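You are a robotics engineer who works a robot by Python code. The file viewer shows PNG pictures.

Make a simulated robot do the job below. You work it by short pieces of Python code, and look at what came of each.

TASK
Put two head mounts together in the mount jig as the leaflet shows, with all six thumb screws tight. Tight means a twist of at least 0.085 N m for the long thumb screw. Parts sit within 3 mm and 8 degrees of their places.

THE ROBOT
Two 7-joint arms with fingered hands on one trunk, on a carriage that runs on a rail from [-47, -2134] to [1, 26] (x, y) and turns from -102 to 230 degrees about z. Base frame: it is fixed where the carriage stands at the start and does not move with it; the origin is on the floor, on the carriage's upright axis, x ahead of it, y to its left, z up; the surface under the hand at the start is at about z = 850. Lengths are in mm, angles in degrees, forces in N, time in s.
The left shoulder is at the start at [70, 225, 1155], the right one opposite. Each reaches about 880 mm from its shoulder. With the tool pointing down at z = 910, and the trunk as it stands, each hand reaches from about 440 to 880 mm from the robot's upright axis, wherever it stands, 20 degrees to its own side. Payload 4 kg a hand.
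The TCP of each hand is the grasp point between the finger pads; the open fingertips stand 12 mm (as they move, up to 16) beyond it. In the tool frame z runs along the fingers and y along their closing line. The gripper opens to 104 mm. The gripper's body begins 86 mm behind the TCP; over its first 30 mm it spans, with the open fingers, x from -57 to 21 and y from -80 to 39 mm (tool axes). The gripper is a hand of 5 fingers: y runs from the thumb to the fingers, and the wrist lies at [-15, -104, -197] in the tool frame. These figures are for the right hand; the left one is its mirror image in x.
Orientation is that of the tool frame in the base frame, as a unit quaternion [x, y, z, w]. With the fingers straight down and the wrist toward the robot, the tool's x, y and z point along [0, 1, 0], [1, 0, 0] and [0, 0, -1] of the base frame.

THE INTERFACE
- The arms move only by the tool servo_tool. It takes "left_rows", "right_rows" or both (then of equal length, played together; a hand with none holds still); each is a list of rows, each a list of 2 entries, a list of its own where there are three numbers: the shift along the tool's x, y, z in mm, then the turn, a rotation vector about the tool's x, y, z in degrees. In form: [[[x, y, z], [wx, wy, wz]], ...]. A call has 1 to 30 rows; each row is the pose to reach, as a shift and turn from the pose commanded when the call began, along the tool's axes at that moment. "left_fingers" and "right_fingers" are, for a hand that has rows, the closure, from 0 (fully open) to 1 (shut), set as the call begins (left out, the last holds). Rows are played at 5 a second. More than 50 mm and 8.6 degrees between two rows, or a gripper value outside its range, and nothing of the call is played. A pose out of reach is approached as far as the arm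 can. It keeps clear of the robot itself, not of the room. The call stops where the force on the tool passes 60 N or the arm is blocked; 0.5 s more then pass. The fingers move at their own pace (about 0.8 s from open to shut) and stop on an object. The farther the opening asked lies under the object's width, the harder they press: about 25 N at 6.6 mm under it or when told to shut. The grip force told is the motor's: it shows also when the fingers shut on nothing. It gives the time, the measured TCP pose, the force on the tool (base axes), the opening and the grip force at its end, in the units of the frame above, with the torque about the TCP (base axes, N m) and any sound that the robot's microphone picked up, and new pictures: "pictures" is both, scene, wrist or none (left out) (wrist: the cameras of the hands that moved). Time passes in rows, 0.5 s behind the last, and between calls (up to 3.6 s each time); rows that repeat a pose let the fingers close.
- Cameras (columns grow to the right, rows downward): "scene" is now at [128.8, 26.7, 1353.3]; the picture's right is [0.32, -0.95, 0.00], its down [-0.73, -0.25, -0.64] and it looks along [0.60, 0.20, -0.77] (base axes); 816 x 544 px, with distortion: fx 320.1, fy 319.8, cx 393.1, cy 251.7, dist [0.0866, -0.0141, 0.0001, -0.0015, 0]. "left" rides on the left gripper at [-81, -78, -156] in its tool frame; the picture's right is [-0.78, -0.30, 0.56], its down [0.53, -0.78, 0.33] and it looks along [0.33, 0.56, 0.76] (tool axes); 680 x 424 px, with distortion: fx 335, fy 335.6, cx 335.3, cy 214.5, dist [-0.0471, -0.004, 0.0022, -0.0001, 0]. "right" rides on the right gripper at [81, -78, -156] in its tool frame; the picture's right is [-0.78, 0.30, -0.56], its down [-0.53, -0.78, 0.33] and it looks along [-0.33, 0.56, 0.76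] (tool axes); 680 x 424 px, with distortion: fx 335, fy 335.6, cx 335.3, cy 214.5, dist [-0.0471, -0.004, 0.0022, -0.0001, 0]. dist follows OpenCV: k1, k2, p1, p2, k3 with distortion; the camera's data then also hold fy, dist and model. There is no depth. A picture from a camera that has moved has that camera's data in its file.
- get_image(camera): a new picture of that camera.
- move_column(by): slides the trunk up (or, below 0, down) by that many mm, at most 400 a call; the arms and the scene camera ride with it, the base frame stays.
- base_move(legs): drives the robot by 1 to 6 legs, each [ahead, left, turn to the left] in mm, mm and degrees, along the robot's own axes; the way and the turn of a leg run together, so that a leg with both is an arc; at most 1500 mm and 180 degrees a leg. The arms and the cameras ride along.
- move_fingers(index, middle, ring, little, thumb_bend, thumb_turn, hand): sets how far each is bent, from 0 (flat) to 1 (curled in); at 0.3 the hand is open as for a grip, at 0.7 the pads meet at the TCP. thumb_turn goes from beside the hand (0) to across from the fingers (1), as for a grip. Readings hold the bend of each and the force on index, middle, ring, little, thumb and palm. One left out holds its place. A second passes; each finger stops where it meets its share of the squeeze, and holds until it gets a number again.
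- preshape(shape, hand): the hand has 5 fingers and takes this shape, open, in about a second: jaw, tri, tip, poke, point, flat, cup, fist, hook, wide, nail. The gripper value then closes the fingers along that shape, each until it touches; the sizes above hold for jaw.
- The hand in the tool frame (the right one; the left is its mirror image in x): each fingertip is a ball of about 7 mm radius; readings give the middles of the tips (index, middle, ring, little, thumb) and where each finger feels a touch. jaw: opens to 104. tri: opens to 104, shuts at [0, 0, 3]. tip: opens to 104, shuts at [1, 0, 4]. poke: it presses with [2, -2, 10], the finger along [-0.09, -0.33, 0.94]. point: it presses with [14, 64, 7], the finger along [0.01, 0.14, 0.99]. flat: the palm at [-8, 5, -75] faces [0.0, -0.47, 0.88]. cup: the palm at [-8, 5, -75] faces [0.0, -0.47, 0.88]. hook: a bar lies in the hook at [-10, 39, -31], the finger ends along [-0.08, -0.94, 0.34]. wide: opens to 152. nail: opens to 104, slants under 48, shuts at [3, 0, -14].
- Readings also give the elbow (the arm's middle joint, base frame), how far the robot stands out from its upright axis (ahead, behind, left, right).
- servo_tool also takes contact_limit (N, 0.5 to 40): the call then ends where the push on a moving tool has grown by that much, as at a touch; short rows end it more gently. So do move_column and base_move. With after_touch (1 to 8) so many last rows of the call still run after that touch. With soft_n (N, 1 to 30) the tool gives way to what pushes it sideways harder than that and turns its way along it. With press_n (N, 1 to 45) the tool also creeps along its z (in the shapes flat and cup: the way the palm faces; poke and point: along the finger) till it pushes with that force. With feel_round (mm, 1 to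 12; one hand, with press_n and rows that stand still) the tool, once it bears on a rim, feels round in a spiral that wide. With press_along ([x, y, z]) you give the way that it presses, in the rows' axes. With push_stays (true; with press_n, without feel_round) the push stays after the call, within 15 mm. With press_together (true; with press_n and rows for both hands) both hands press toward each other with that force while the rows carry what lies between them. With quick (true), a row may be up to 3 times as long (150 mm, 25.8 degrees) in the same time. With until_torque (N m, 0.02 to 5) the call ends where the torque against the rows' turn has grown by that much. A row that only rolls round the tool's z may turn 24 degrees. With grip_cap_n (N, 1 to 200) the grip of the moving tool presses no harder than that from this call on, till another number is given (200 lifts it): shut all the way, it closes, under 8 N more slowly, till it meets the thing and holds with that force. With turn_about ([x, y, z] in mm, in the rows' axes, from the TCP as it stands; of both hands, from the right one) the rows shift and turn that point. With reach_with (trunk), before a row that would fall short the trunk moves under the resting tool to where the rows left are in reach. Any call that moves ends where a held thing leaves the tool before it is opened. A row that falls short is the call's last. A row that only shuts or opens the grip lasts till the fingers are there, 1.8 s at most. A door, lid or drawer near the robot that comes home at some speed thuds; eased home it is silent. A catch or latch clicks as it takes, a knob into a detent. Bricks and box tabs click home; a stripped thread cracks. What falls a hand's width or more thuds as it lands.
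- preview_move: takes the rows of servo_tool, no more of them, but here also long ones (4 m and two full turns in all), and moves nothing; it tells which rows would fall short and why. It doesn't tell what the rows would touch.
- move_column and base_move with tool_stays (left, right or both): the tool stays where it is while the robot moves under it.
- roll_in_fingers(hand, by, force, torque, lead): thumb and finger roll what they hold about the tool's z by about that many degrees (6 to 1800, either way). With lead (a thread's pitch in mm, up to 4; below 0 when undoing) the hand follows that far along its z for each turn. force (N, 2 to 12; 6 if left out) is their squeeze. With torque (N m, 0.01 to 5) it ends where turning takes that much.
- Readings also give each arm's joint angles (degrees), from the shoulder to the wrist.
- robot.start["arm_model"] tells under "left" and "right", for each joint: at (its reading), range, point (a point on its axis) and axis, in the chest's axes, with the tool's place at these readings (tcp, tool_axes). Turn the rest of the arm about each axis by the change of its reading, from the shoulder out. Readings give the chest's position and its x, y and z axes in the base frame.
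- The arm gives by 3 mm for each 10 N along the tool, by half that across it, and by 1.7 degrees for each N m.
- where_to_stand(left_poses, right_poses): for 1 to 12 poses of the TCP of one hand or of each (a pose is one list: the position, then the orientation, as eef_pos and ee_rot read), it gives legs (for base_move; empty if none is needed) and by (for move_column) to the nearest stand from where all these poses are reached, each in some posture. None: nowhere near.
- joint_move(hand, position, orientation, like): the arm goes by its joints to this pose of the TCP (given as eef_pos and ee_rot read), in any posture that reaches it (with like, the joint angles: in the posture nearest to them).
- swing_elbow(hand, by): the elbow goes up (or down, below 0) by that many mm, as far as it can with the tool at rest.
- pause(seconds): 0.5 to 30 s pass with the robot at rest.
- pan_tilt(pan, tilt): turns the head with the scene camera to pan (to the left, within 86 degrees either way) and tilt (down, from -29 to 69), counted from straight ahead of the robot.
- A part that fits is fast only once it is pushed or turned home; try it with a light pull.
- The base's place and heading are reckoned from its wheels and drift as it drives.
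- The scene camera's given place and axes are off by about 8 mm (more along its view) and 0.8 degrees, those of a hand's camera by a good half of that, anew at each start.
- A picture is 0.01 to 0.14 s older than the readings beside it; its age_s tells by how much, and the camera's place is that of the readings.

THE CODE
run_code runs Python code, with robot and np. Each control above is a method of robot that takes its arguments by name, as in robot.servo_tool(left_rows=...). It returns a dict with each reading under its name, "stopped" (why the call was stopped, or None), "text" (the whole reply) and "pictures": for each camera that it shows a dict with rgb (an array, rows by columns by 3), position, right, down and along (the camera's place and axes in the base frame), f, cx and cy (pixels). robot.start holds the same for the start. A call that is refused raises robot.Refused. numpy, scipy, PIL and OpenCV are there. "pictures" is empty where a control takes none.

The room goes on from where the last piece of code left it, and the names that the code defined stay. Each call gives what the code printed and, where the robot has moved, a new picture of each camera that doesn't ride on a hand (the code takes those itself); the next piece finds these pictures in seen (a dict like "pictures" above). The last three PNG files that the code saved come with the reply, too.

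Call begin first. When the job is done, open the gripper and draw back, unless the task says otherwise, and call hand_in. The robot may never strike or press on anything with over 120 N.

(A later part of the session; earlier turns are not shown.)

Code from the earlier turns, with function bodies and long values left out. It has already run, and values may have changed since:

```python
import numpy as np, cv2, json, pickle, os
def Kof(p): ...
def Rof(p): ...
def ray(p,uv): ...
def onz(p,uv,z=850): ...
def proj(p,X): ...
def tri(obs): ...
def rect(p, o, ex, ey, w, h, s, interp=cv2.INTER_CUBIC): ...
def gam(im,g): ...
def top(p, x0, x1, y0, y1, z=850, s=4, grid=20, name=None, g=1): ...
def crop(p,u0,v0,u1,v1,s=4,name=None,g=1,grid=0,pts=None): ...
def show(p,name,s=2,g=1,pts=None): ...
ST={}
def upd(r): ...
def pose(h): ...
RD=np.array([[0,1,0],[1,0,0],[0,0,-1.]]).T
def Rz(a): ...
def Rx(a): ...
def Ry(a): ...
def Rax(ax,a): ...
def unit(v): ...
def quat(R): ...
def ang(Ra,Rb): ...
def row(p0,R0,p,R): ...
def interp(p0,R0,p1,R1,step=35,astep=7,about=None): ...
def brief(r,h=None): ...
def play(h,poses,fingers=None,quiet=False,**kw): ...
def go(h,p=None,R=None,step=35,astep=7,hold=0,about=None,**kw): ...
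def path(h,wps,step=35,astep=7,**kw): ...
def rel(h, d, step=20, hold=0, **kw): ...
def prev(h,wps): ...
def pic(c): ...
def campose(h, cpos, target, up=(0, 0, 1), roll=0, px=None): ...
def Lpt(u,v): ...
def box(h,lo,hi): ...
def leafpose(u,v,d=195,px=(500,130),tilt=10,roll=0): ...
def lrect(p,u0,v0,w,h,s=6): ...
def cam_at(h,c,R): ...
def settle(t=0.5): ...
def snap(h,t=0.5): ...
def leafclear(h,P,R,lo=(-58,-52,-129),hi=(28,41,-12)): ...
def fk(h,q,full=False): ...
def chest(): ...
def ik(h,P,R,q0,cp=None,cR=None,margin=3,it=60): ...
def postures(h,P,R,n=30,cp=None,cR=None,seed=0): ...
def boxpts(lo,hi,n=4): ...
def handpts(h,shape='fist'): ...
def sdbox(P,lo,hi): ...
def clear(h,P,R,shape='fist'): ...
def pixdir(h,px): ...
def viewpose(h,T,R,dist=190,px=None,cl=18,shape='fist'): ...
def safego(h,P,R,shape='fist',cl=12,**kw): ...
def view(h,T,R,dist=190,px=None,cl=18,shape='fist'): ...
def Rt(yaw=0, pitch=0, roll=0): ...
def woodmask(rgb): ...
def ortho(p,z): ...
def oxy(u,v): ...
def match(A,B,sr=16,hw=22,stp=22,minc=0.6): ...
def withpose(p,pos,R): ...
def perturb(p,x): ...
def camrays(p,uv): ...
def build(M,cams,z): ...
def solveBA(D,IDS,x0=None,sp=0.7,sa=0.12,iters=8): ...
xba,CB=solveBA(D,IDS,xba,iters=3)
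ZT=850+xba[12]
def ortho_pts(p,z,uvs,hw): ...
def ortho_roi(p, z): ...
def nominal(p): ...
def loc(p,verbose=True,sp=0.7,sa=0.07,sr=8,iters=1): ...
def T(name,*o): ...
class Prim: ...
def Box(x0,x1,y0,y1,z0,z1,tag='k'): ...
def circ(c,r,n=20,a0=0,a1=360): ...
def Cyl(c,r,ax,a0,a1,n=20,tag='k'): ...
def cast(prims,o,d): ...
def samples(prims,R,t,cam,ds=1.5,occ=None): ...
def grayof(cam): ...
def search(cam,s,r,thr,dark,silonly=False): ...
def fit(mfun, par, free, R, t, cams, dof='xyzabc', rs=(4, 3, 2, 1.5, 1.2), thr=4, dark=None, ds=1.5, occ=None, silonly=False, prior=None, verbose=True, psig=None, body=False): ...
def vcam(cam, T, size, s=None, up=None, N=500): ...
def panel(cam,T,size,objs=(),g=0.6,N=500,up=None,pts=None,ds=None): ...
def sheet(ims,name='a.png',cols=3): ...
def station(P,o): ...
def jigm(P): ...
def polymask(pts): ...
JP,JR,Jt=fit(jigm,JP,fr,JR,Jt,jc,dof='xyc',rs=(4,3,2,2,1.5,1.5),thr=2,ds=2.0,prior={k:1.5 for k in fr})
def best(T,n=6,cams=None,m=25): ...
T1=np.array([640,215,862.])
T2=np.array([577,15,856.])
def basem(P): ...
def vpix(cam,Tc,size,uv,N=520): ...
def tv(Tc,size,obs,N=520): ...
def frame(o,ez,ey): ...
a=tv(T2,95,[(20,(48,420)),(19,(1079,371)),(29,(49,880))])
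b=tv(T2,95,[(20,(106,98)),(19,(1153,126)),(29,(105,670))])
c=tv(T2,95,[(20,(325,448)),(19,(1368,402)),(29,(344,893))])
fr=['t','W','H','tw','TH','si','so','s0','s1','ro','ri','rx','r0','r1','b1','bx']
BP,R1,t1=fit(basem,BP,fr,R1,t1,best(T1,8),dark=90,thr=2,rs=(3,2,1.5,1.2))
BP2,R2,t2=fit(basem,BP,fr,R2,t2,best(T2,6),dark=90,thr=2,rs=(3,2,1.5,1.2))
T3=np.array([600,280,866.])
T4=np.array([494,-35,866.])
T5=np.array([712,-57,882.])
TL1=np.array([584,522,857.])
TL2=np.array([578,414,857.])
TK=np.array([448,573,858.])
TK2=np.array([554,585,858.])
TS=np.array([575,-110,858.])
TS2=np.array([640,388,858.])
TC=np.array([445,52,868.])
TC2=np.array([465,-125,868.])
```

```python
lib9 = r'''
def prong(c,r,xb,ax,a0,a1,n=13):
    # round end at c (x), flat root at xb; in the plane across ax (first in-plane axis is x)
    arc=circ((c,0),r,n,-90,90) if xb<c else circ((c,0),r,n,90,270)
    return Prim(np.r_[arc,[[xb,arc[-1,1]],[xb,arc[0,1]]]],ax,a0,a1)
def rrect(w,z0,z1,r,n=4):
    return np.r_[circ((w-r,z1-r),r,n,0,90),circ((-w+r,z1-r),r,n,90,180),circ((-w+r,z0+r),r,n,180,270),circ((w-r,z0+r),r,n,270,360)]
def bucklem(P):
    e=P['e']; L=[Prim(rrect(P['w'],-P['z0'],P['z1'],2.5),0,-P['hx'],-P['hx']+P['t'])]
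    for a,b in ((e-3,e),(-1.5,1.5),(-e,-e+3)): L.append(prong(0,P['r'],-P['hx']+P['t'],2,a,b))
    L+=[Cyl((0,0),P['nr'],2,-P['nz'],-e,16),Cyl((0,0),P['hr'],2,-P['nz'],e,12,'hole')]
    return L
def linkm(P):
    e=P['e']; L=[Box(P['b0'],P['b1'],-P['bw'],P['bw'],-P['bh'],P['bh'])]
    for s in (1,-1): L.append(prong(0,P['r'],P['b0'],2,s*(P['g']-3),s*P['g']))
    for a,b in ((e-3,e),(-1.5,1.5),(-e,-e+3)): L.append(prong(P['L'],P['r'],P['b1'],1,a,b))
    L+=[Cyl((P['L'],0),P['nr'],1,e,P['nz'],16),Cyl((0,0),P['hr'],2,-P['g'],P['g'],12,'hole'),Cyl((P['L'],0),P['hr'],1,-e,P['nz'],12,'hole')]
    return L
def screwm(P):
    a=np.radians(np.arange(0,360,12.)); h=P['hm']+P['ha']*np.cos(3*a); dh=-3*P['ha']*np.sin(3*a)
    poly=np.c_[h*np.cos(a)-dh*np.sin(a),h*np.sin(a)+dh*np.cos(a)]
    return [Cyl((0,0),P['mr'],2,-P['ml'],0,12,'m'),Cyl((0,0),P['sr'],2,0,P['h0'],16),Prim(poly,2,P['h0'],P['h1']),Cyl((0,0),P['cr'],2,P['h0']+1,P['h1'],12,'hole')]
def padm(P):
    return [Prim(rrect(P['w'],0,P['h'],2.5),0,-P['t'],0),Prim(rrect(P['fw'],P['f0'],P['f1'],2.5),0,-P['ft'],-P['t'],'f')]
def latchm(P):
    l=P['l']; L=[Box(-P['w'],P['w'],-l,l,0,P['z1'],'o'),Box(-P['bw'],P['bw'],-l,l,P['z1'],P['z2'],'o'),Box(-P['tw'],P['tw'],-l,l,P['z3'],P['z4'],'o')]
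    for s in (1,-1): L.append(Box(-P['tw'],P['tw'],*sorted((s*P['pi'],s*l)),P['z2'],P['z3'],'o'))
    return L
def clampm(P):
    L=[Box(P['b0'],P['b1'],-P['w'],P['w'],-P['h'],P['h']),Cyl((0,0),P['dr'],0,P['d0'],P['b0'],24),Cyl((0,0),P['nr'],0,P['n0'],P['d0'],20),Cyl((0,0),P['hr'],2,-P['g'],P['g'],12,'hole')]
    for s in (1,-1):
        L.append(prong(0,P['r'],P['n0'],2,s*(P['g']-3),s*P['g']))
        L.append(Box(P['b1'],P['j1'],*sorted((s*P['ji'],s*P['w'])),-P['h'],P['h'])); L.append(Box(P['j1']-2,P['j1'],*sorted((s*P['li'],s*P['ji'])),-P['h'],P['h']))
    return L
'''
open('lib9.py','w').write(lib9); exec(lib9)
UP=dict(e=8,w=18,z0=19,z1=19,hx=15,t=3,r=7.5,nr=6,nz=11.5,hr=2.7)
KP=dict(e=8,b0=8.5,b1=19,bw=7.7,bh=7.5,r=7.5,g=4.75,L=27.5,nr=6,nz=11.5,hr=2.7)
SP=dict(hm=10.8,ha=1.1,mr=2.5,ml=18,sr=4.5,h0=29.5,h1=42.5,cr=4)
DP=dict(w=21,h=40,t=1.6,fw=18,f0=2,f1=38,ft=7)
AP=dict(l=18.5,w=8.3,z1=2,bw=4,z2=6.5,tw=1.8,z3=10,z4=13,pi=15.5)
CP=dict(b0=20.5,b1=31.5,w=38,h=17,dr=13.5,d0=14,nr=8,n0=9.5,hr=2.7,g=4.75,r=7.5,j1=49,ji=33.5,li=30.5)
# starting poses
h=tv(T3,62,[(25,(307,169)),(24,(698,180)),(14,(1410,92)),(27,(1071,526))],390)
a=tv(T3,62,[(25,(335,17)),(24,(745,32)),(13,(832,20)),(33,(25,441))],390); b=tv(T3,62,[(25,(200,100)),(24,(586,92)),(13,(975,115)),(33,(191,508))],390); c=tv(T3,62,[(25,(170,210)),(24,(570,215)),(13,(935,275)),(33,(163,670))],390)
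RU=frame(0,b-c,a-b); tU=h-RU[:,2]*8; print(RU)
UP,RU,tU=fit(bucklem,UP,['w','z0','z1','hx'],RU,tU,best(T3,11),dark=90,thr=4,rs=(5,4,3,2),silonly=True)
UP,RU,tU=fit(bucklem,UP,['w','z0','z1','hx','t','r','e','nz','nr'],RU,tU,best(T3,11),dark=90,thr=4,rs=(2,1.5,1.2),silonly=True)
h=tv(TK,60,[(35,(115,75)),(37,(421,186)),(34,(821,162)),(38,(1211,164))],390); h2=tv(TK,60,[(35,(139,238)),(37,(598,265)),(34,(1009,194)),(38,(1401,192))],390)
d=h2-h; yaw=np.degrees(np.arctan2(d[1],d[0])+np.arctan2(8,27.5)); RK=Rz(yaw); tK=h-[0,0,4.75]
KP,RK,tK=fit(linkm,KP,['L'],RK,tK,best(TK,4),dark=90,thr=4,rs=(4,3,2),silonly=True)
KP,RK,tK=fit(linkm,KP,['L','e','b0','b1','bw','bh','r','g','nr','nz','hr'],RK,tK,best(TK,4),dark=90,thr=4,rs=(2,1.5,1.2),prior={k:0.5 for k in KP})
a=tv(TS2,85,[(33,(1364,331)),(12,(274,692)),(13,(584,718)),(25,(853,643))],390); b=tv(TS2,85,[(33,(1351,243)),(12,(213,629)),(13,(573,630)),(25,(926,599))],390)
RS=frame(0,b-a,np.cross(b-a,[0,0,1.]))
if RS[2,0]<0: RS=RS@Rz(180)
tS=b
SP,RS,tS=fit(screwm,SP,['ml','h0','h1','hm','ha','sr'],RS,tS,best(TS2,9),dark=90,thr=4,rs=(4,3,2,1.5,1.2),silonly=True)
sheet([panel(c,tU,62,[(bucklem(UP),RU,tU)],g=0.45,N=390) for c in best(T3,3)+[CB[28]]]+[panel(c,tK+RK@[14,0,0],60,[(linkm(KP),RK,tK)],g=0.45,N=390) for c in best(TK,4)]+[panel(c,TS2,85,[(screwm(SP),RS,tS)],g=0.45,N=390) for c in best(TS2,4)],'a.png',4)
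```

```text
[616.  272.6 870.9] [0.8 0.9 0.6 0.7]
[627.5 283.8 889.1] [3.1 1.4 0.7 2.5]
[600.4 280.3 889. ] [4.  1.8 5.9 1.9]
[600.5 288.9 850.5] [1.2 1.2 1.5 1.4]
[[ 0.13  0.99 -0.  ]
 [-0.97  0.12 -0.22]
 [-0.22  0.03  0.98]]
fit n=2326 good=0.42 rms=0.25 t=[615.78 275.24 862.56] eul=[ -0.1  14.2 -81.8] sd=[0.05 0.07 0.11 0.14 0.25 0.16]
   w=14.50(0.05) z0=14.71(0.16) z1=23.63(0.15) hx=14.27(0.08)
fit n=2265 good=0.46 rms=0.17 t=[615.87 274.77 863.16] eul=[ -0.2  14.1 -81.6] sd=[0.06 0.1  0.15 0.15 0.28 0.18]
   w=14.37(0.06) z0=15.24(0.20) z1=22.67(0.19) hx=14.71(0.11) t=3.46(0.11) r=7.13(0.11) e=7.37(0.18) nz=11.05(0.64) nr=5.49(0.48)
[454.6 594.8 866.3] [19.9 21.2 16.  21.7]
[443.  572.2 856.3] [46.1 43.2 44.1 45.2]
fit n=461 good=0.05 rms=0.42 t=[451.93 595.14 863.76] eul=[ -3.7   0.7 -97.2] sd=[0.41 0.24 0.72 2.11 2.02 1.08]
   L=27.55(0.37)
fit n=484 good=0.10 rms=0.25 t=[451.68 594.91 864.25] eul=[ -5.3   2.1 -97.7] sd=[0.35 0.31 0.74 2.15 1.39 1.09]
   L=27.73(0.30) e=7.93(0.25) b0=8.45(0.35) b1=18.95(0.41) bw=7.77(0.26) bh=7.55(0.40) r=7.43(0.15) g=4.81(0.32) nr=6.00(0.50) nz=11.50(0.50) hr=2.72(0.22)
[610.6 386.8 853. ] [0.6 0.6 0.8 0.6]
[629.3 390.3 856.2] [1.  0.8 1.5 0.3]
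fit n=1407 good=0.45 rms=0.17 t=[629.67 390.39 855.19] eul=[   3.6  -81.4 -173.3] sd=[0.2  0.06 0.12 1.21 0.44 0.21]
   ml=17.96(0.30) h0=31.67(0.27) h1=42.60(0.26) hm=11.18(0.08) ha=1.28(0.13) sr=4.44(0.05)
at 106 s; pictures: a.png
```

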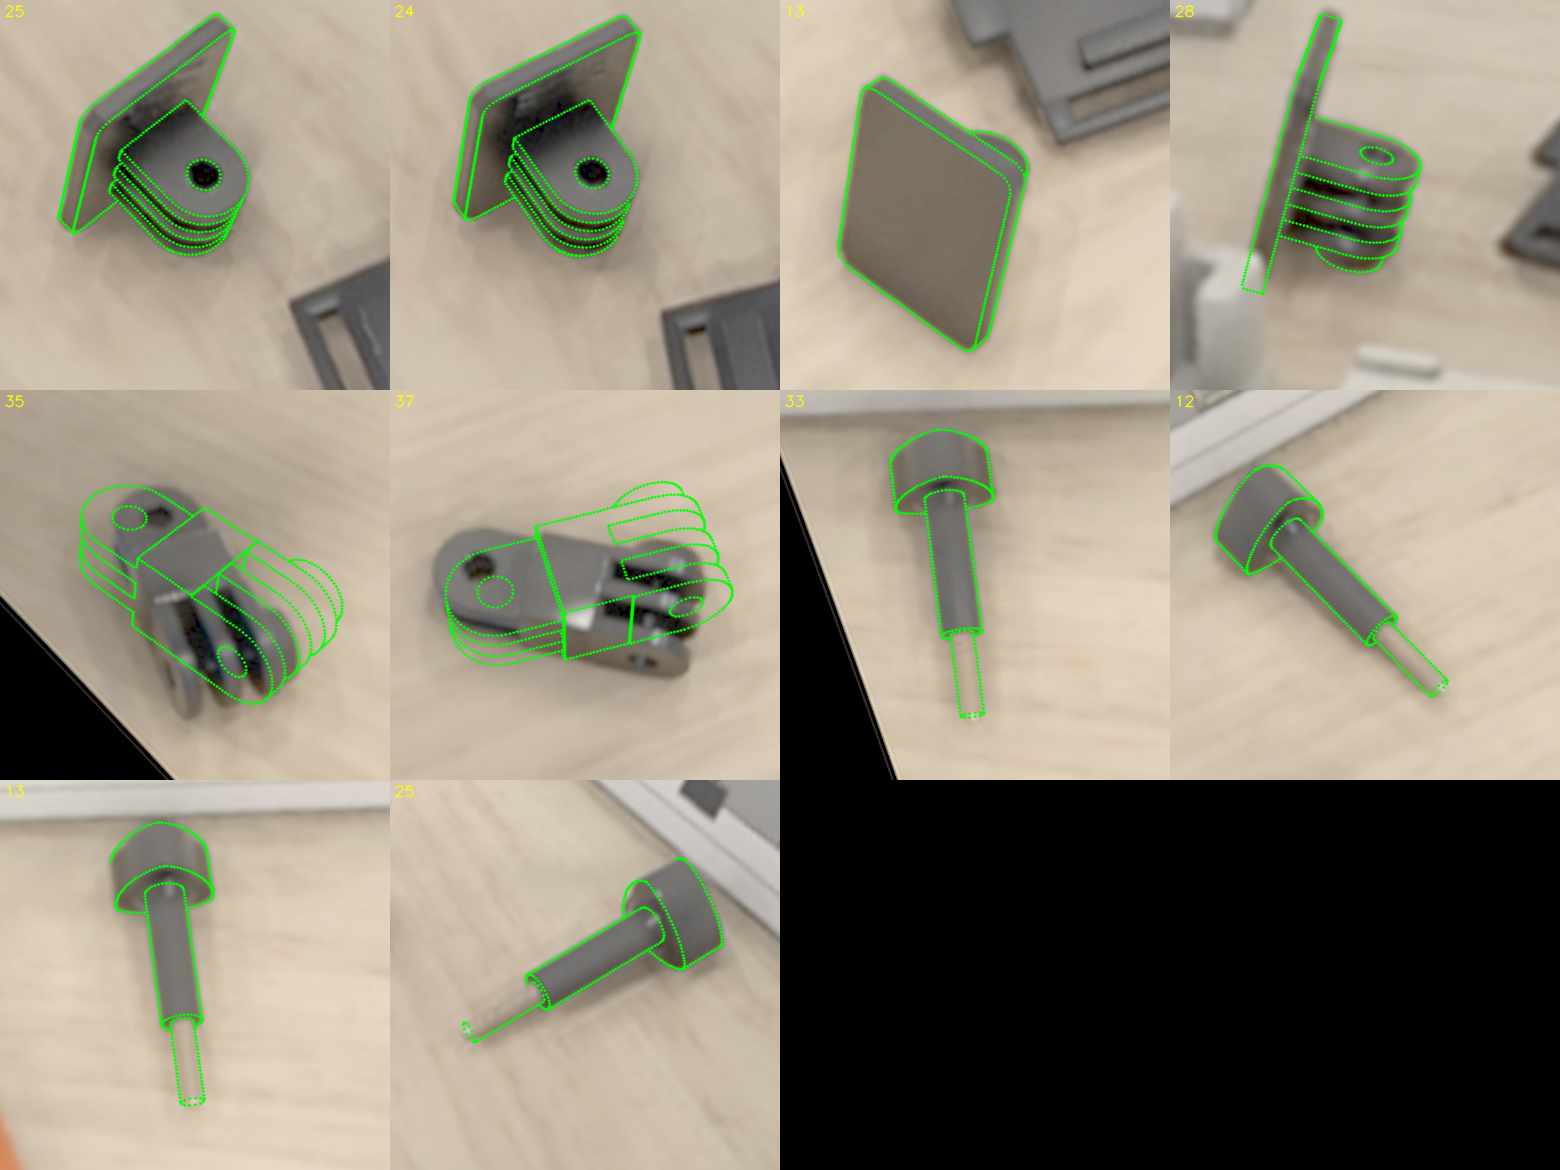

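```python
KP=dict(e=8,b0=8.5,b1=19,bw=7.7,bh=7.5,r=7.5,g=4.75,L=27.5,nr=6,nz=11.5,hr=2.7)
h=tv(TK2,60,[(34,(821,162)),(38,(1211,164)),(11,(39,566)),(37,(429,573))],390); h2=tv(TK2,60,[(34,(1009,194)),(38,(1401,192)),(11,(231,582)),(37,(621,578))],390)
d=h2-h; yaw=np.degrees(np.arctan2(d[1],d[0])+np.arctan2(8,27.5)); RK=Rz(yaw); tK=h-[0,0,4.75]
ck=best(TK2,7)
KP,RK,tK=fit(linkm,KP,['L'],RK,tK,ck,dark=90,thr=4,rs=(4,3,2),silonly=True)
KP,RK,tK=fit(linkm,KP,['L','e','b0','b1','bw','bh','r','g','nr','nz','hr'],RK,tK,ck,dark=90,thr=4,rs=(2,1.5,1.2),prior={k:0.5 for k in KP})
a=tv(T5,70,[(21,(372,73)),(19,(789,64)),(29,(1303,74))]); b=tv(T5,70,[(21,(247,275)),(19,(838,168)),(29,(1358,155))])
RDp=frame(0,np.array([0,0,1.]),a-b); tD=(a+b)/2-[0,0,40]; DP['w']=np.linalg.norm(a-b)/2+0.5; DP['fw']=DP['w']-3
cd=[CB[i] for i in (21,19,29,17,22,20,16,18) if 0<proj(CB[i],T5)[0]<680 and 0<proj(CB[i],T5)[1]<424]
DP,RDp,tD=fit(padm,DP,['w','fw','f1','ft','t'],RDp,tD,cd,dark=110,thr=4,rs=(5,4,3,2,1.5),silonly=True)
a=tv(TL2,56,[(31,(92,644)),(13,(508,666)),(12,(950,700)),(36,(1296,677)),(35,(141,1060)),(34,(972,1080))],390); b=tv(TL2,56,[(31,(208,623)),(13,(607,612)),(36,(1384,615)),(25,(572,1015)),(26,(1358,1020))],390)
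ex=unit((b-a)*[1,1,0]); RA=np.array([ex,np.cross([0,0,1],ex),[0,0,1]]).T; tA=(a+b)/2+RA[:,1]*18.5; tA[2]=ZT
ca=best(TL2+[8,5,0],10)
AP,RA,tA=fit(latchm,AP,['l','w','z4','tw'],RA,tA,ca,dof='xyc',thr=4,rs=(4,3,2),silonly=True)
AP,RA,tA=fit(latchm,AP,['l','w','z4','tw','bw','z1','z2','z3'],RA,tA,ca,dof='xyc',thr=3,rs=(2,1.5,1.2),prior={k:0.7 for k in AP})
sheet([panel(c,tK+RK@[14,0,0],60,[(linkm(KP),RK,tK)],g=0.45,N=390) for c in ck[:4]]+[panel(c,T5,65,[(padm(DP),RDp,tD)],g=0.45,N=390) for c in cd[:4]]+[panel(c,tA+[0,0,6],56,[(latchm(AP),RA,tA)],g=0.8,N=390) for c in [CB[i] for i in (25,35,12,31)]],'a.png',4)
```

```text
[555.5 608.6 862.7] [0.5 0.2 0.4 0. ]
[554.3 579.5 858.4] [1.8 0.3 0.6 1.2]
fit n=1618 good=0.25 rms=0.34 t=[555.79 608.28 857.32] eul=[  4.8  -4.1 -77.7] sd=[0.09 0.07 0.16 0.47 0.48 0.23]
   L=27.17(0.11)
fit n=1622 good=0.52 rms=0.23 t=[555.66 608.34 856.7 ] eul=[  1.   -3.3 -76.8] sd=[0.09 0.08 0.14 0.38 0.4  0.22]
   L=27.60(0.13) e=7.68(0.06) b0=8.65(0.15) b1=19.33(0.26) bw=7.30(0.08) bh=7.58(0.16) r=7.25(0.06) g=5.68(0.11) nr=5.36(0.21) nz=10.92(0.17) hr=2.45(0.08)
[732.9 -62.5 901.5] [1.4 1.7 0.5]
[698.3 -62.  900.9] [9.2 4.9 4.6]
fit n=1118 good=0.26 rms=0.19 t=[715.59 -64.94 861.42] eul=[ -0.5  -3.  -91.4] sd=[0.2  0.14 0.27 0.25 0.62 0.21]
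   w=18.17(0.18) fw=14.91(0.20) f1=38.12(0.44) ft=8.20(0.15) t=1.98(0.24)
[568.  426.4 851.7] [3.  2.  0.8 1.9 0.6 1.1]
[575.5 411.6 851.7] [0.8 0.4 1.6 1.3 2.5]
fit n=2146 good=0.29 rms=0.25 t=[588.29 427.51 850.54] eul=[  0.    0.  -63.2] sd=[0.06 0.04 0.18]
   l=18.56(0.07) w=8.76(0.05) z4=13.92(0.14) tw=1.88(0.11)
fit n=2139 good=0.74 rms=0.19 t=[588.17 427.5  850.54] eul=[  0.    0.  -63.2] sd=[0.06 0.04 0.13]
   l=18.43(0.06) w=8.62(0.04) z4=13.80(0.07) tw=1.95(0.04) bw=4.33(0.07) z1=2.87(0.08) z2=7.09(0.13) z3=13.02(0.18)
at 106 s; pictures: a.png
```

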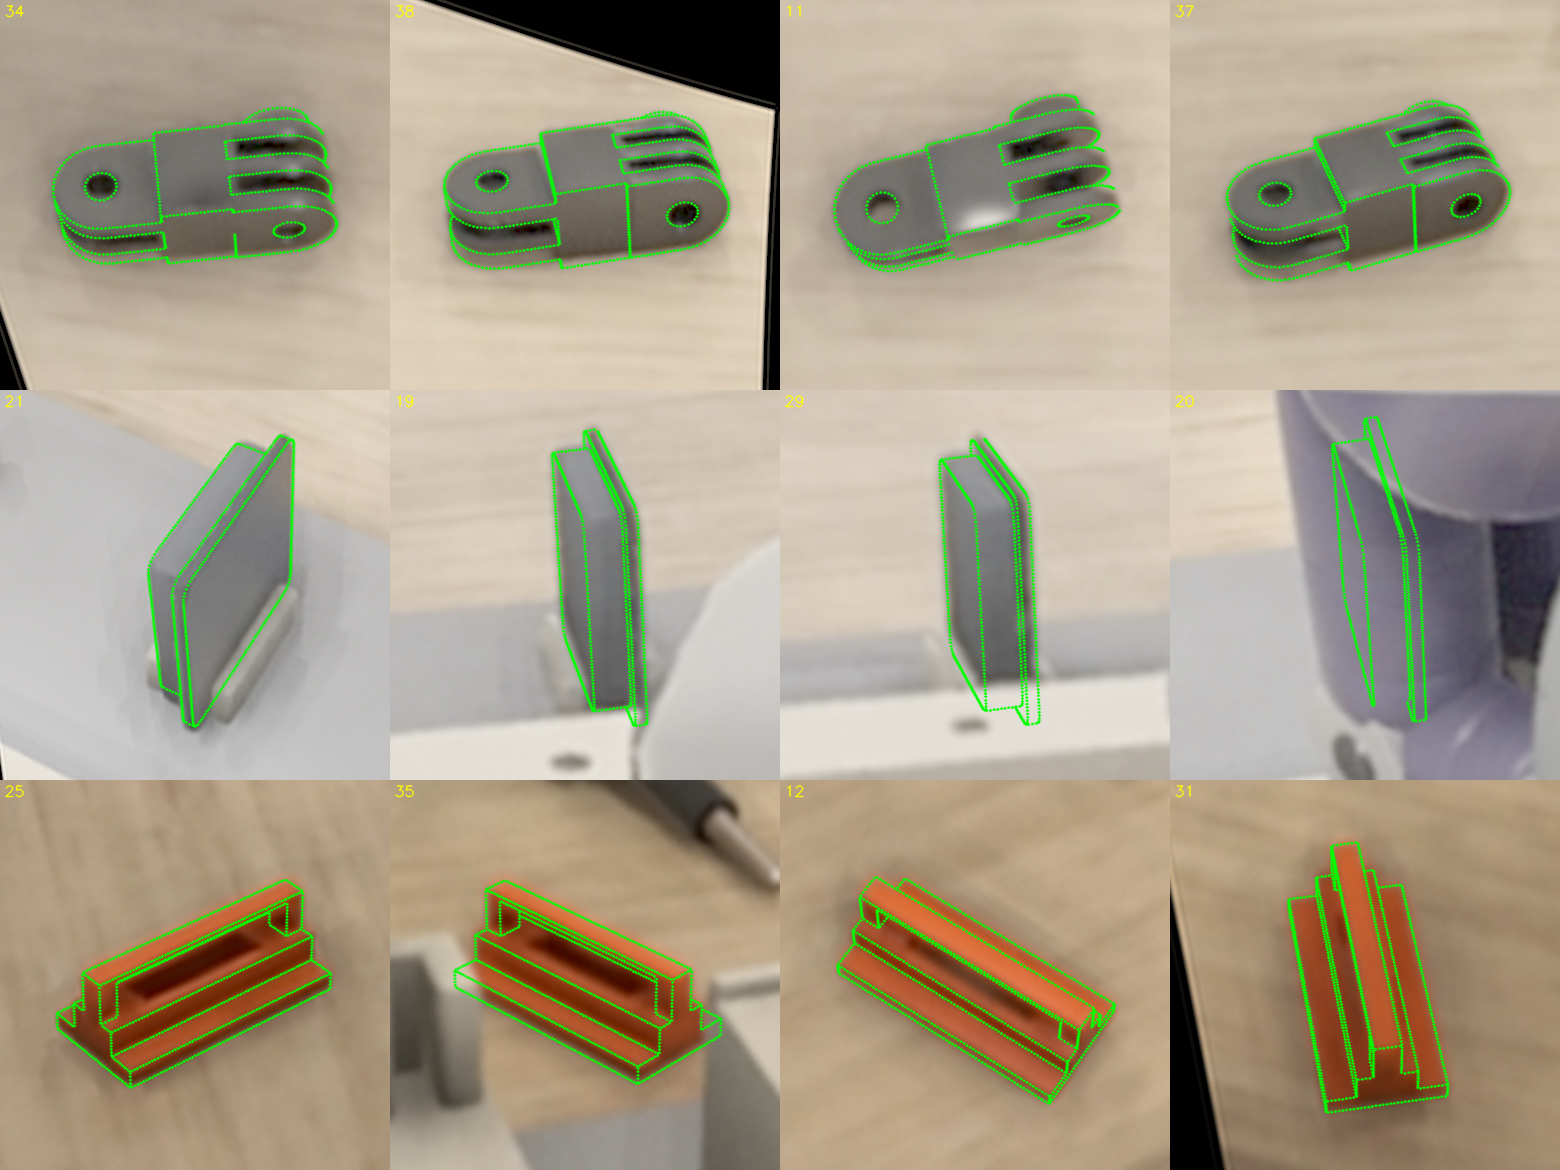

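```python
go('left',pose('left')[0]+[0,0,120],quiet=True)
go('left',[520,300,1060],RD)
print(ST['left_joint angles'])
def fing(h,c,n=3,**kw):
    r=upd(robot.servo_tool(**{h+'_rows':[[[0,0,0],[0,0,0]]]*n,h+'_fingers':c},**kw)); return r
TIPS={}
for sh in ('tri','nail','tip'):
    upd(robot.preshape(shape=sh,hand='left'))
    for c in (0,0.3,0.5,0.6,0.7,0.8,0.9,1.0):
        r=fing('left',c); TIPS[sh,c]=np.array(r['left_fingertips'])
        print(sh,c,r['left_opening'],r['left_fingertips'],r['left_bend'])
fing('left',0.8)
HV=[]
for T,R in (([520,300,1090],Rt(45,50)),([520,300,1090],Rt(80,40))):
    P,d=viewpose('right',T,R,dist=260); print(P,ik('right',P,R,ST['right_joint angles']))
```

```text
t=111.1 stop=None | left p=[519.5, 297.8, 1058.0] F=[-0.6, 0.5, 0.5] T=[-0.01, -0.02, 0.03] open=96.0 grip=0.1 ff=[0.1, 0.1, 0.1, 0.1, 0.0, 0.0]
   left joints allow a turn about the tool's z of: [20.0, -100.0]
  OFF target by [-0.5 -2.2 -2. ] 0.2
[-51.1, 120.3, 32.0, 120.7, 53.6, -43.8, 76.3]
tri 0 97.4 [[-9.7, 57.8, 3.4], [8.2, 59.2, 3.7], [25.1, -6.9, -56.3], [36.0, -8.6, -61.3], [0.1, -59.6, 1.1]] [0.3, 0.3, 0.95, 0.97, 0.34, 0.97]
tri 0.3 72.0 [[-9.0, 42.7, 3.9], [9.3, 43.1, 3.3], [25.2, -7.3, -55.1], [36.9, -7.7, -62.2], [-0.2, -44.0, 2.4]] [0.42, 0.42, 0.95, 0.96, 0.43, 0.99]
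tri 0.5 51.6 [[-8.5, 32.9, 4.4], [9.8, 32.8, 4.7], [25.2, -7.3, -55.1], [36.9, -7.7, -62.2], [0.1, -34.0, 3.1]] [0.5, 0.5, 0.95, 0.96, 0.5, 1.0]
tri 0.6 41.4 [[-8.0, 27.7, 3.9], [8.9, 27.9, 3.6], [24.7, -7.1, -56.2], [36.9, -7.7, -62.2], [-0.2, -27.9, 3.6]] [0.54, 0.54, 0.95, 0.96, 0.54, 1.0]
tri 0.7 31.7 [[-9.8, 21.4, 4.1], [9.0, 23.6, 4.7], [25.3, -7.3, -54.8], [36.9, -7.7, -62.2], [0.5, -23.7, 3.1]] [0.58, 0.58, 0.95, 0.96, 0.58, 1.0]
tri 0.8 22.3 [[-8.0, 17.8, 4.4], [8.9, 17.4, 3.9], [25.3, -7.3, -54.8], [36.8, -6.9, -61.7], [0.6, -17.4, 3.2]] [0.62, 0.62, 0.95, 0.96, 0.61, 1.0]
tri 0.9 11.4 [[-8.9, 11.6, 4.0], [8.7, 11.1, 3.1], [25.3, -7.3, -54.8], [36.8, -6.9, -61.7], [0.1, -12.7, 3.2]] [0.66, 0.67, 0.95, 0.96, 0.65, 1.0]
tri 1.0 0.0 [[-10.2, 2.2, 4.1], [10.1, -0.9, 1.1], [25.4, -7.8, -61.6], [36.2, -6.9, -65.6], [0.3, 1.5, -0.5]] [0.71, 0.73, 0.99, 0.99, 0.75, 1.0]
nail 0 96.0 [[-1.0, 58.0, 2.9], [7.9, -3.7, -46.8], [25.2, -7.1, -54.9], [36.6, -7.9, -61.8], [-0.1, -60.5, 1.0]] [0.31, 0.93, 0.95, 0.96, 0.34, 0.97]
nail 0.3 73.2 [[0.0, 43.2, 3.7], [7.9, -3.7, -46.8], [25.2, -7.1, -54.9], [35.3, -7.8, -61.8], [0.9, -43.7, 3.1]] [0.42, 0.93, 0.95, 0.96, 0.41, 1.0]
nail 0.5 52.1 [[-0.5, 32.0, -10.0], [9.1, -3.8, -47.1], [25.2, -7.1, -54.9], [36.2, -9.3, -62.3], [0.0, -33.1, -10.7]] [0.57, 0.93, 0.95, 0.96, 0.38, 1.0]
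nail 0.6 41.4 [[-0.8, 27.4, -14.3], [9.1, -3.8, -47.1], [25.4, -6.9, -55.4], [37.0, -7.6, -62.3], [-1.5, -28.9, -13.3]] [0.63, 0.93, 0.95, 0.96, 0.42, 1.0]
nail 0.7 31.1 [[-2.3, 21.5, -14.2], [9.1, -3.8, -47.1], [25.4, -6.9, -55.4], [37.0, -7.6, -62.3], [-2.0, -22.6, -15.6]] [0.7, 0.93, 0.95, 0.96, 0.5, 1.0]
nail 0.8 20.7 [[-3.0, 18.2, -13.6], [9.1, -3.8, -47.1], [25.8, -6.7, -55.0], [37.0, -7.6, -62.3], [-1.8, -18.1, -14.9]] [0.72, 0.93, 0.95, 0.96, 0.5, 1.0]
nail 0.9 11.6 [[-3.5, 12.9, -13.4], [9.1, -3.8, -47.1], [25.8, -6.7, -55.0], [35.8, -7.5, -60.7], [-3.0, -13.0, -14.3]] [0.74, 0.93, 0.95, 0.96, 0.5, 1.0]
nail 1.0 0.0 [[-3.1, 0.8, -13.6], [8.8, -4.3, -55.3], [25.1, -7.3, -62.8], [36.4, -7.9, -67.7], [-1.9, -5.6, -16.0]] [0.77, 0.99, 1.0, 1.0, 0.99, 1.0]
tip 0 103.8 [[0.0, 58.3, 2.1], [9.7, -3.6, -47.0], [24.7, -6.4, -54.8], [36.7, -8.5, -61.8], [0.7, -60.4, 1.7]] [0.3, 0.93, 0.95, 0.96, 0.33, 0.97]
tip 0.3 72.1 [[0.4, 43.1, 4.1], [8.8, -2.9, -47.2], [24.7, -6.4, -54.8], [36.1, -8.2, -61.7], [-0.8, -44.3, 2.5]] [0.42, 0.93, 0.95, 0.96, 0.41, 1.0]
tip 0.5 50.7 [[0.1, 33.4, 3.9], [8.7, -5.0, -47.7], [24.7, -6.4, -54.8], [36.1, -8.2, -61.7], [-0.2, -34.1, 2.4]] [0.5, 0.93, 0.95, 0.96, 0.5, 1.0]
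tip 0.6 40.0 [[0.3, 27.6, 4.0], [8.7, -5.0, -47.7], [24.7, -6.4, -54.8], [36.1, -8.2, -61.7], [0.0, -27.7, 2.6]] [0.53, 0.93, 0.95, 0.96, 0.55, 1.0]
tip 0.7 27.5 [[0.1, 22.3, 3.5], [8.7, -5.0, -47.7], [24.7, -6.4, -54.8], [36.7, -9.1, -61.8], [0.1, -23.1, 2.9]] [0.57, 0.93, 0.95, 0.96, 0.59, 1.0]
tip 0.8 20.1 [[-0.4, 17.1, 3.7], [8.7, -5.0, -47.7], [25.3, -6.8, -56.1], [36.7, -9.1, -61.8], [0.3, -18.4, 2.7]] [0.62, 0.93, 0.95, 0.96, 0.62, 1.0]
tip 0.9 9.8 [[-0.6, 12.3, 3.8], [8.7, -5.0, -47.7], [25.3, -6.8, -56.1], [35.4, -8.4, -62.2], [0.4, -12.1, 2.5]] [0.66, 0.93, 0.95, 0.96, 0.67, 1.0]
tip 1.0 0.1 [[-4.0, -11.1, -3.1], [8.9, -3.1, -52.1], [25.1, -6.7, -60.2], [36.3, -7.3, -65.4], [6.4, 6.8, -2.0]] [0.75, 0.96, 0.98, 0.99, 0.73, 1.0]
[ 537.98  173.16 1129.37] (array([ 54.38,  16.49, -75.53, 108.19, -12.64, -41.42,  67.34]), np.float64(2.0691316789454157e-13), np.float64(4.091590406727816e-14), 35.81252595662919)
[ 608.87  214.29 1142.14] (array([ 63.37,   3.32, -58.54,  66.86, 101.06, -38.76, -48.  ]), np.float64(1.2710574864626038e-13), np.float64(3.294820651897705e-14), 26.318760746368607)
at 146 s; pictures: scene
```

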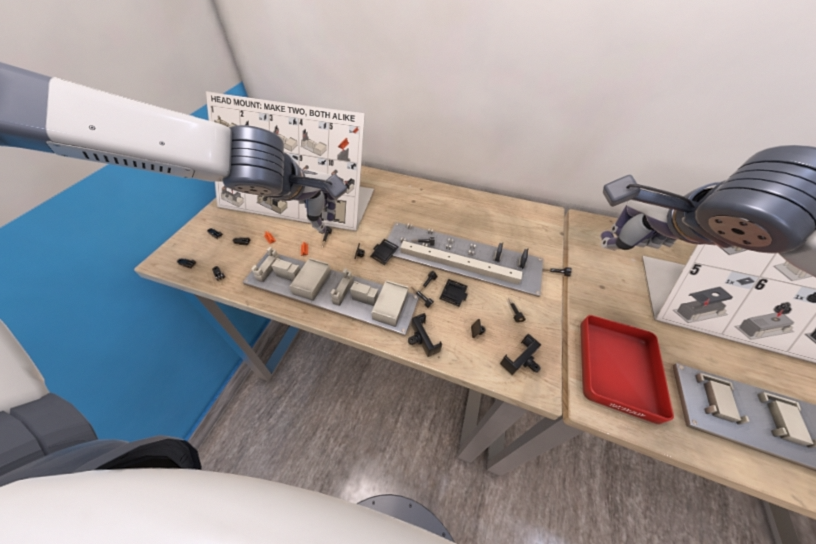

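```python
def jm(h,P,R,q0):
    q,e,a,m=ik(h,P,R,q0); print('jm',q.round(),round(e,1),round(m))
    r=upd(robot.joint_move(hand=h,position=[float(x) for x in P],orientation=quat(R),like=[float(x) for x in q])); brief(r,h); print(ST[h+'_joint angles']); return r
jm('left',[560,330,1080],RD,[60,69,-67,112,55,-65,43])
go('left',[560,330,1060],Rt(20),quiet=True)
P,d=viewpose('right',[540,330,1090],Rt(45,55),dist=250); R=Rt(45,55); print(P)
go('right',P,R)
a=snap('right'); b=pic('left'); show(a,'a.png'); show(b,'b.png'); HV=[a]
```

```text
jm [ 64.  69. -64. 112.  57. -67.  45.] 0.0 32
t=150.9 stop=None | left p=[559.0, 329.3, 1080.4] F=[0.1, 0.0, -0.3] T=[0.03, 0.02, -0.01] open=20.4 grip=0.0 ff=[0.0, 0.1, 0.0, 0.0, 0.0, 0.0]
[62.4, 68.6, -62.2, 111.4, 56.8, -67.2, 44.0]
[ 561.92  208.49 1120.26]
t=155.1 stop=None | right p=[560.7, 207.6, 1123.1] F=[-0.2, -0.1, 0.3] T=[0.01, 0.01, -0.01] open=0.1 grip=0.1 ff=[0.0, 0.0, 0.0, 0.0, 0.1, 0.0]
   right joints allow a turn about the tool's z of: [60.0, -200.0]
  OFF target by [-1.2 -0.9  2.8] 0.3
at 156 s; pictures: scene, a.png, b.png
```

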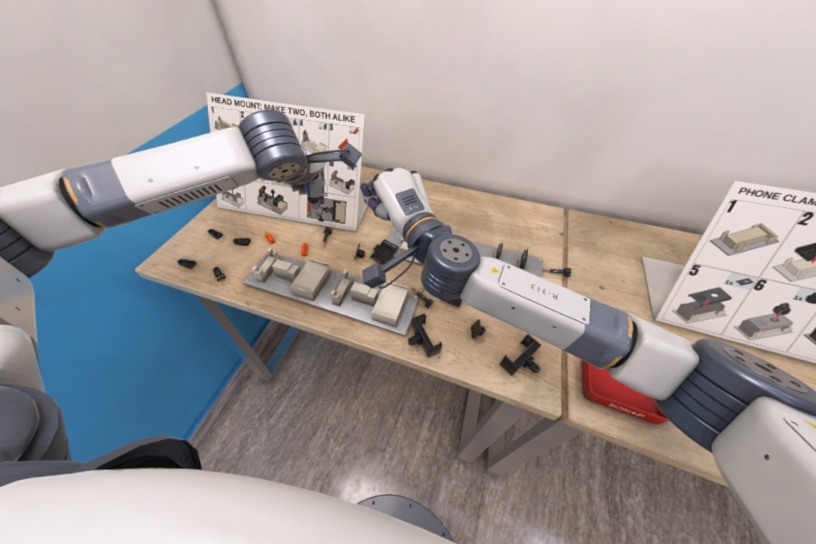

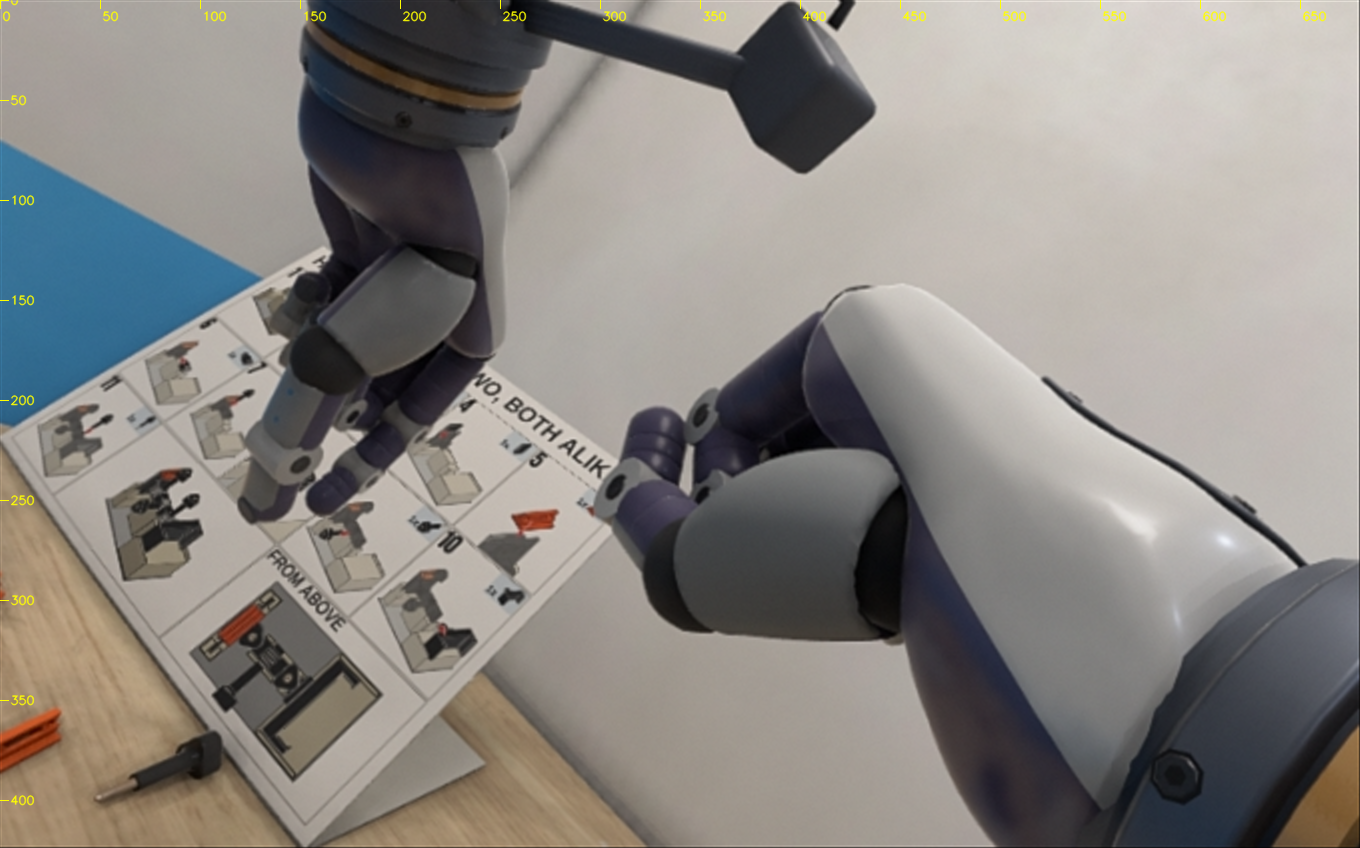

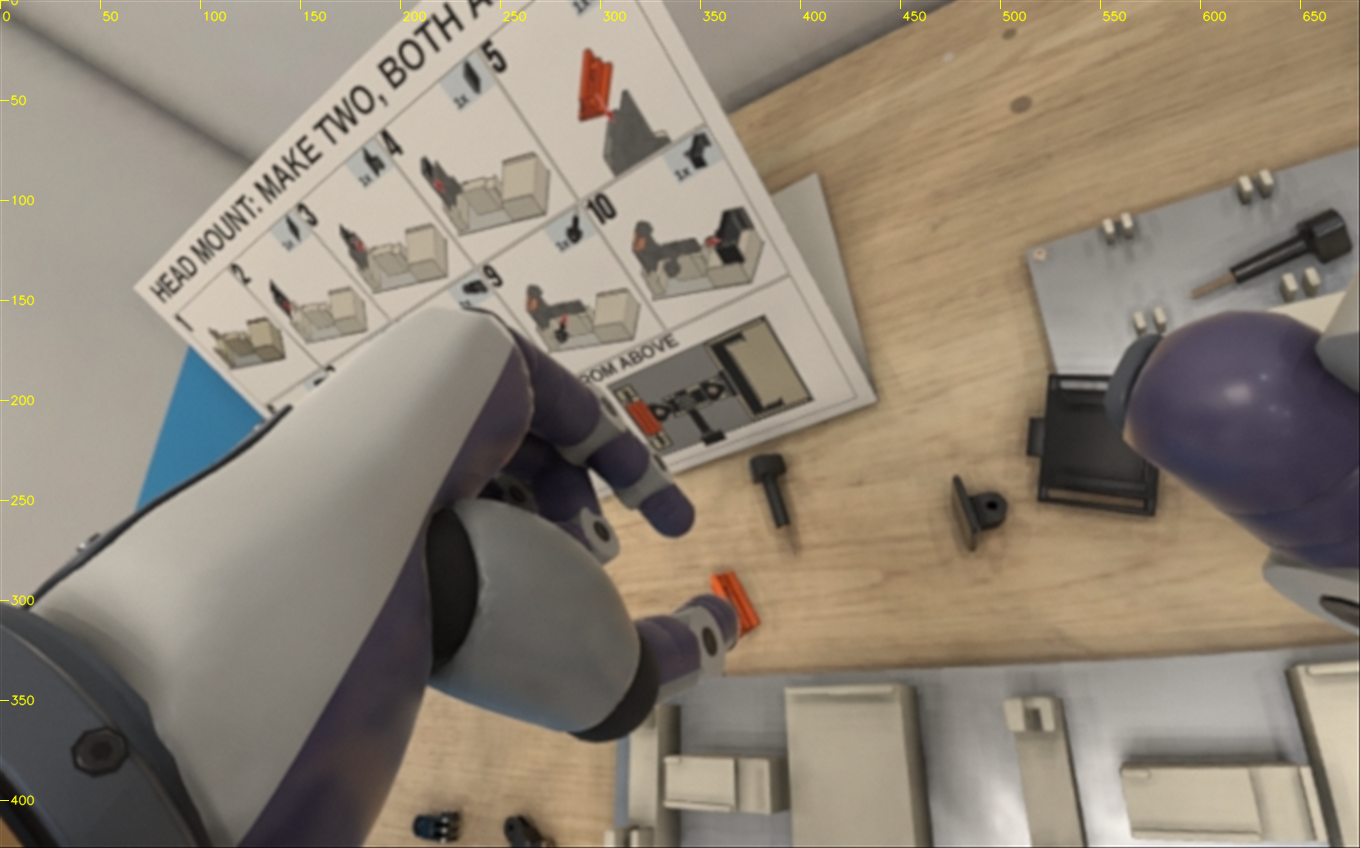

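```python
def toolview(cam,tp,tR,plane,name=None,s=5,lim=((-70,70),(-100,20)),g=0.7):
    # rectify on the tool's y-z ('yz') or x-z ('xz') plane
    e=tR[:,1] if plane=='yz' else tR[:,0]
    (a0,a1),(z0,z1)=lim
    im=gam(rect(cam,tp+e*a0+tR[:,2]*z0,e,tR[:,2],a1-a0,z1-z0,s),g).copy(); ov=im.copy()
    for a in range(a0,a1+1,10): cv2.line(ov,((a-a0)*s,0),((a-a0)*s,im.shape[0]),(0,255,255),1); cv2.putText(im,str(a),((a-a0)*s+2,12),0,0.4,(255,0,0),1,cv2.LINE_AA)
    for z in range(z0,z1+1,10): cv2.line(ov,(0,(z-z0)*s),(im.shape[1],(z-z0)*s),(0,255,255),1); cv2.putText(im,str(z),(2,(z-z0)*s-2),0,0.4,(255,0,0),1,cv2.LINE_AA)
    return cv2.addWeighted(im,0.75,ov,0.25,0)
go('right',pose('right')[0]+[-10,-40,-50],quiet=True)
ims=[]
for yaw,pl,cs in ((-35,'yz',(0.85,0.35)),(55,'xz',(0.85,0.35))):
    go('left',[560,330,1090],Rt(yaw),quiet=True)
    for c in cs:
        fing('left',c); a=nominal(snap('right')); tp,tR=pose('left'); print(tR.T@(a['position']-tp),ST['left_fingertips'])
        ims.append(toolview(a,tp,tR,pl)); HV.append((a,tp,tR,c))
sheet(ims,'a.png',2)
```

```text
[-289.59  -20.05   -8.6 ] [[-1.3, 14.3, 3.7], [9.7, -3.6, -47.0], [25.0, -6.7, -56.1], [36.6, -8.1, -60.8], [-0.2, -15.4, 2.7]]
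[-289.51  -20.11   -8.5 ] [[0.2, 41.0, 3.6], [9.7, -3.6, -47.0], [25.0, -6.7, -56.1], [36.6, -8.1, -60.8], [0.0, -41.8, 3.2]]
  OFF target by [-1.3  0.3 -2.8] 0.4
[  17.14 -291.44  -10.55] [[0.1, 13.7, 3.6], [9.7, -3.6, -47.0], [25.0, -6.7, -56.1], [36.6, -8.1, -60.8], [-0.7, -15.3, 2.4]]
[  17.14 -291.44  -10.55] [[1.2, 41.6, 3.8], [9.7, -3.6, -47.0], [25.0, -6.7, -56.1], [36.6, -8.1, -60.8], [-0.4, -42.5, 2.3]]
at 170 s; pictures: scene, a.png
```

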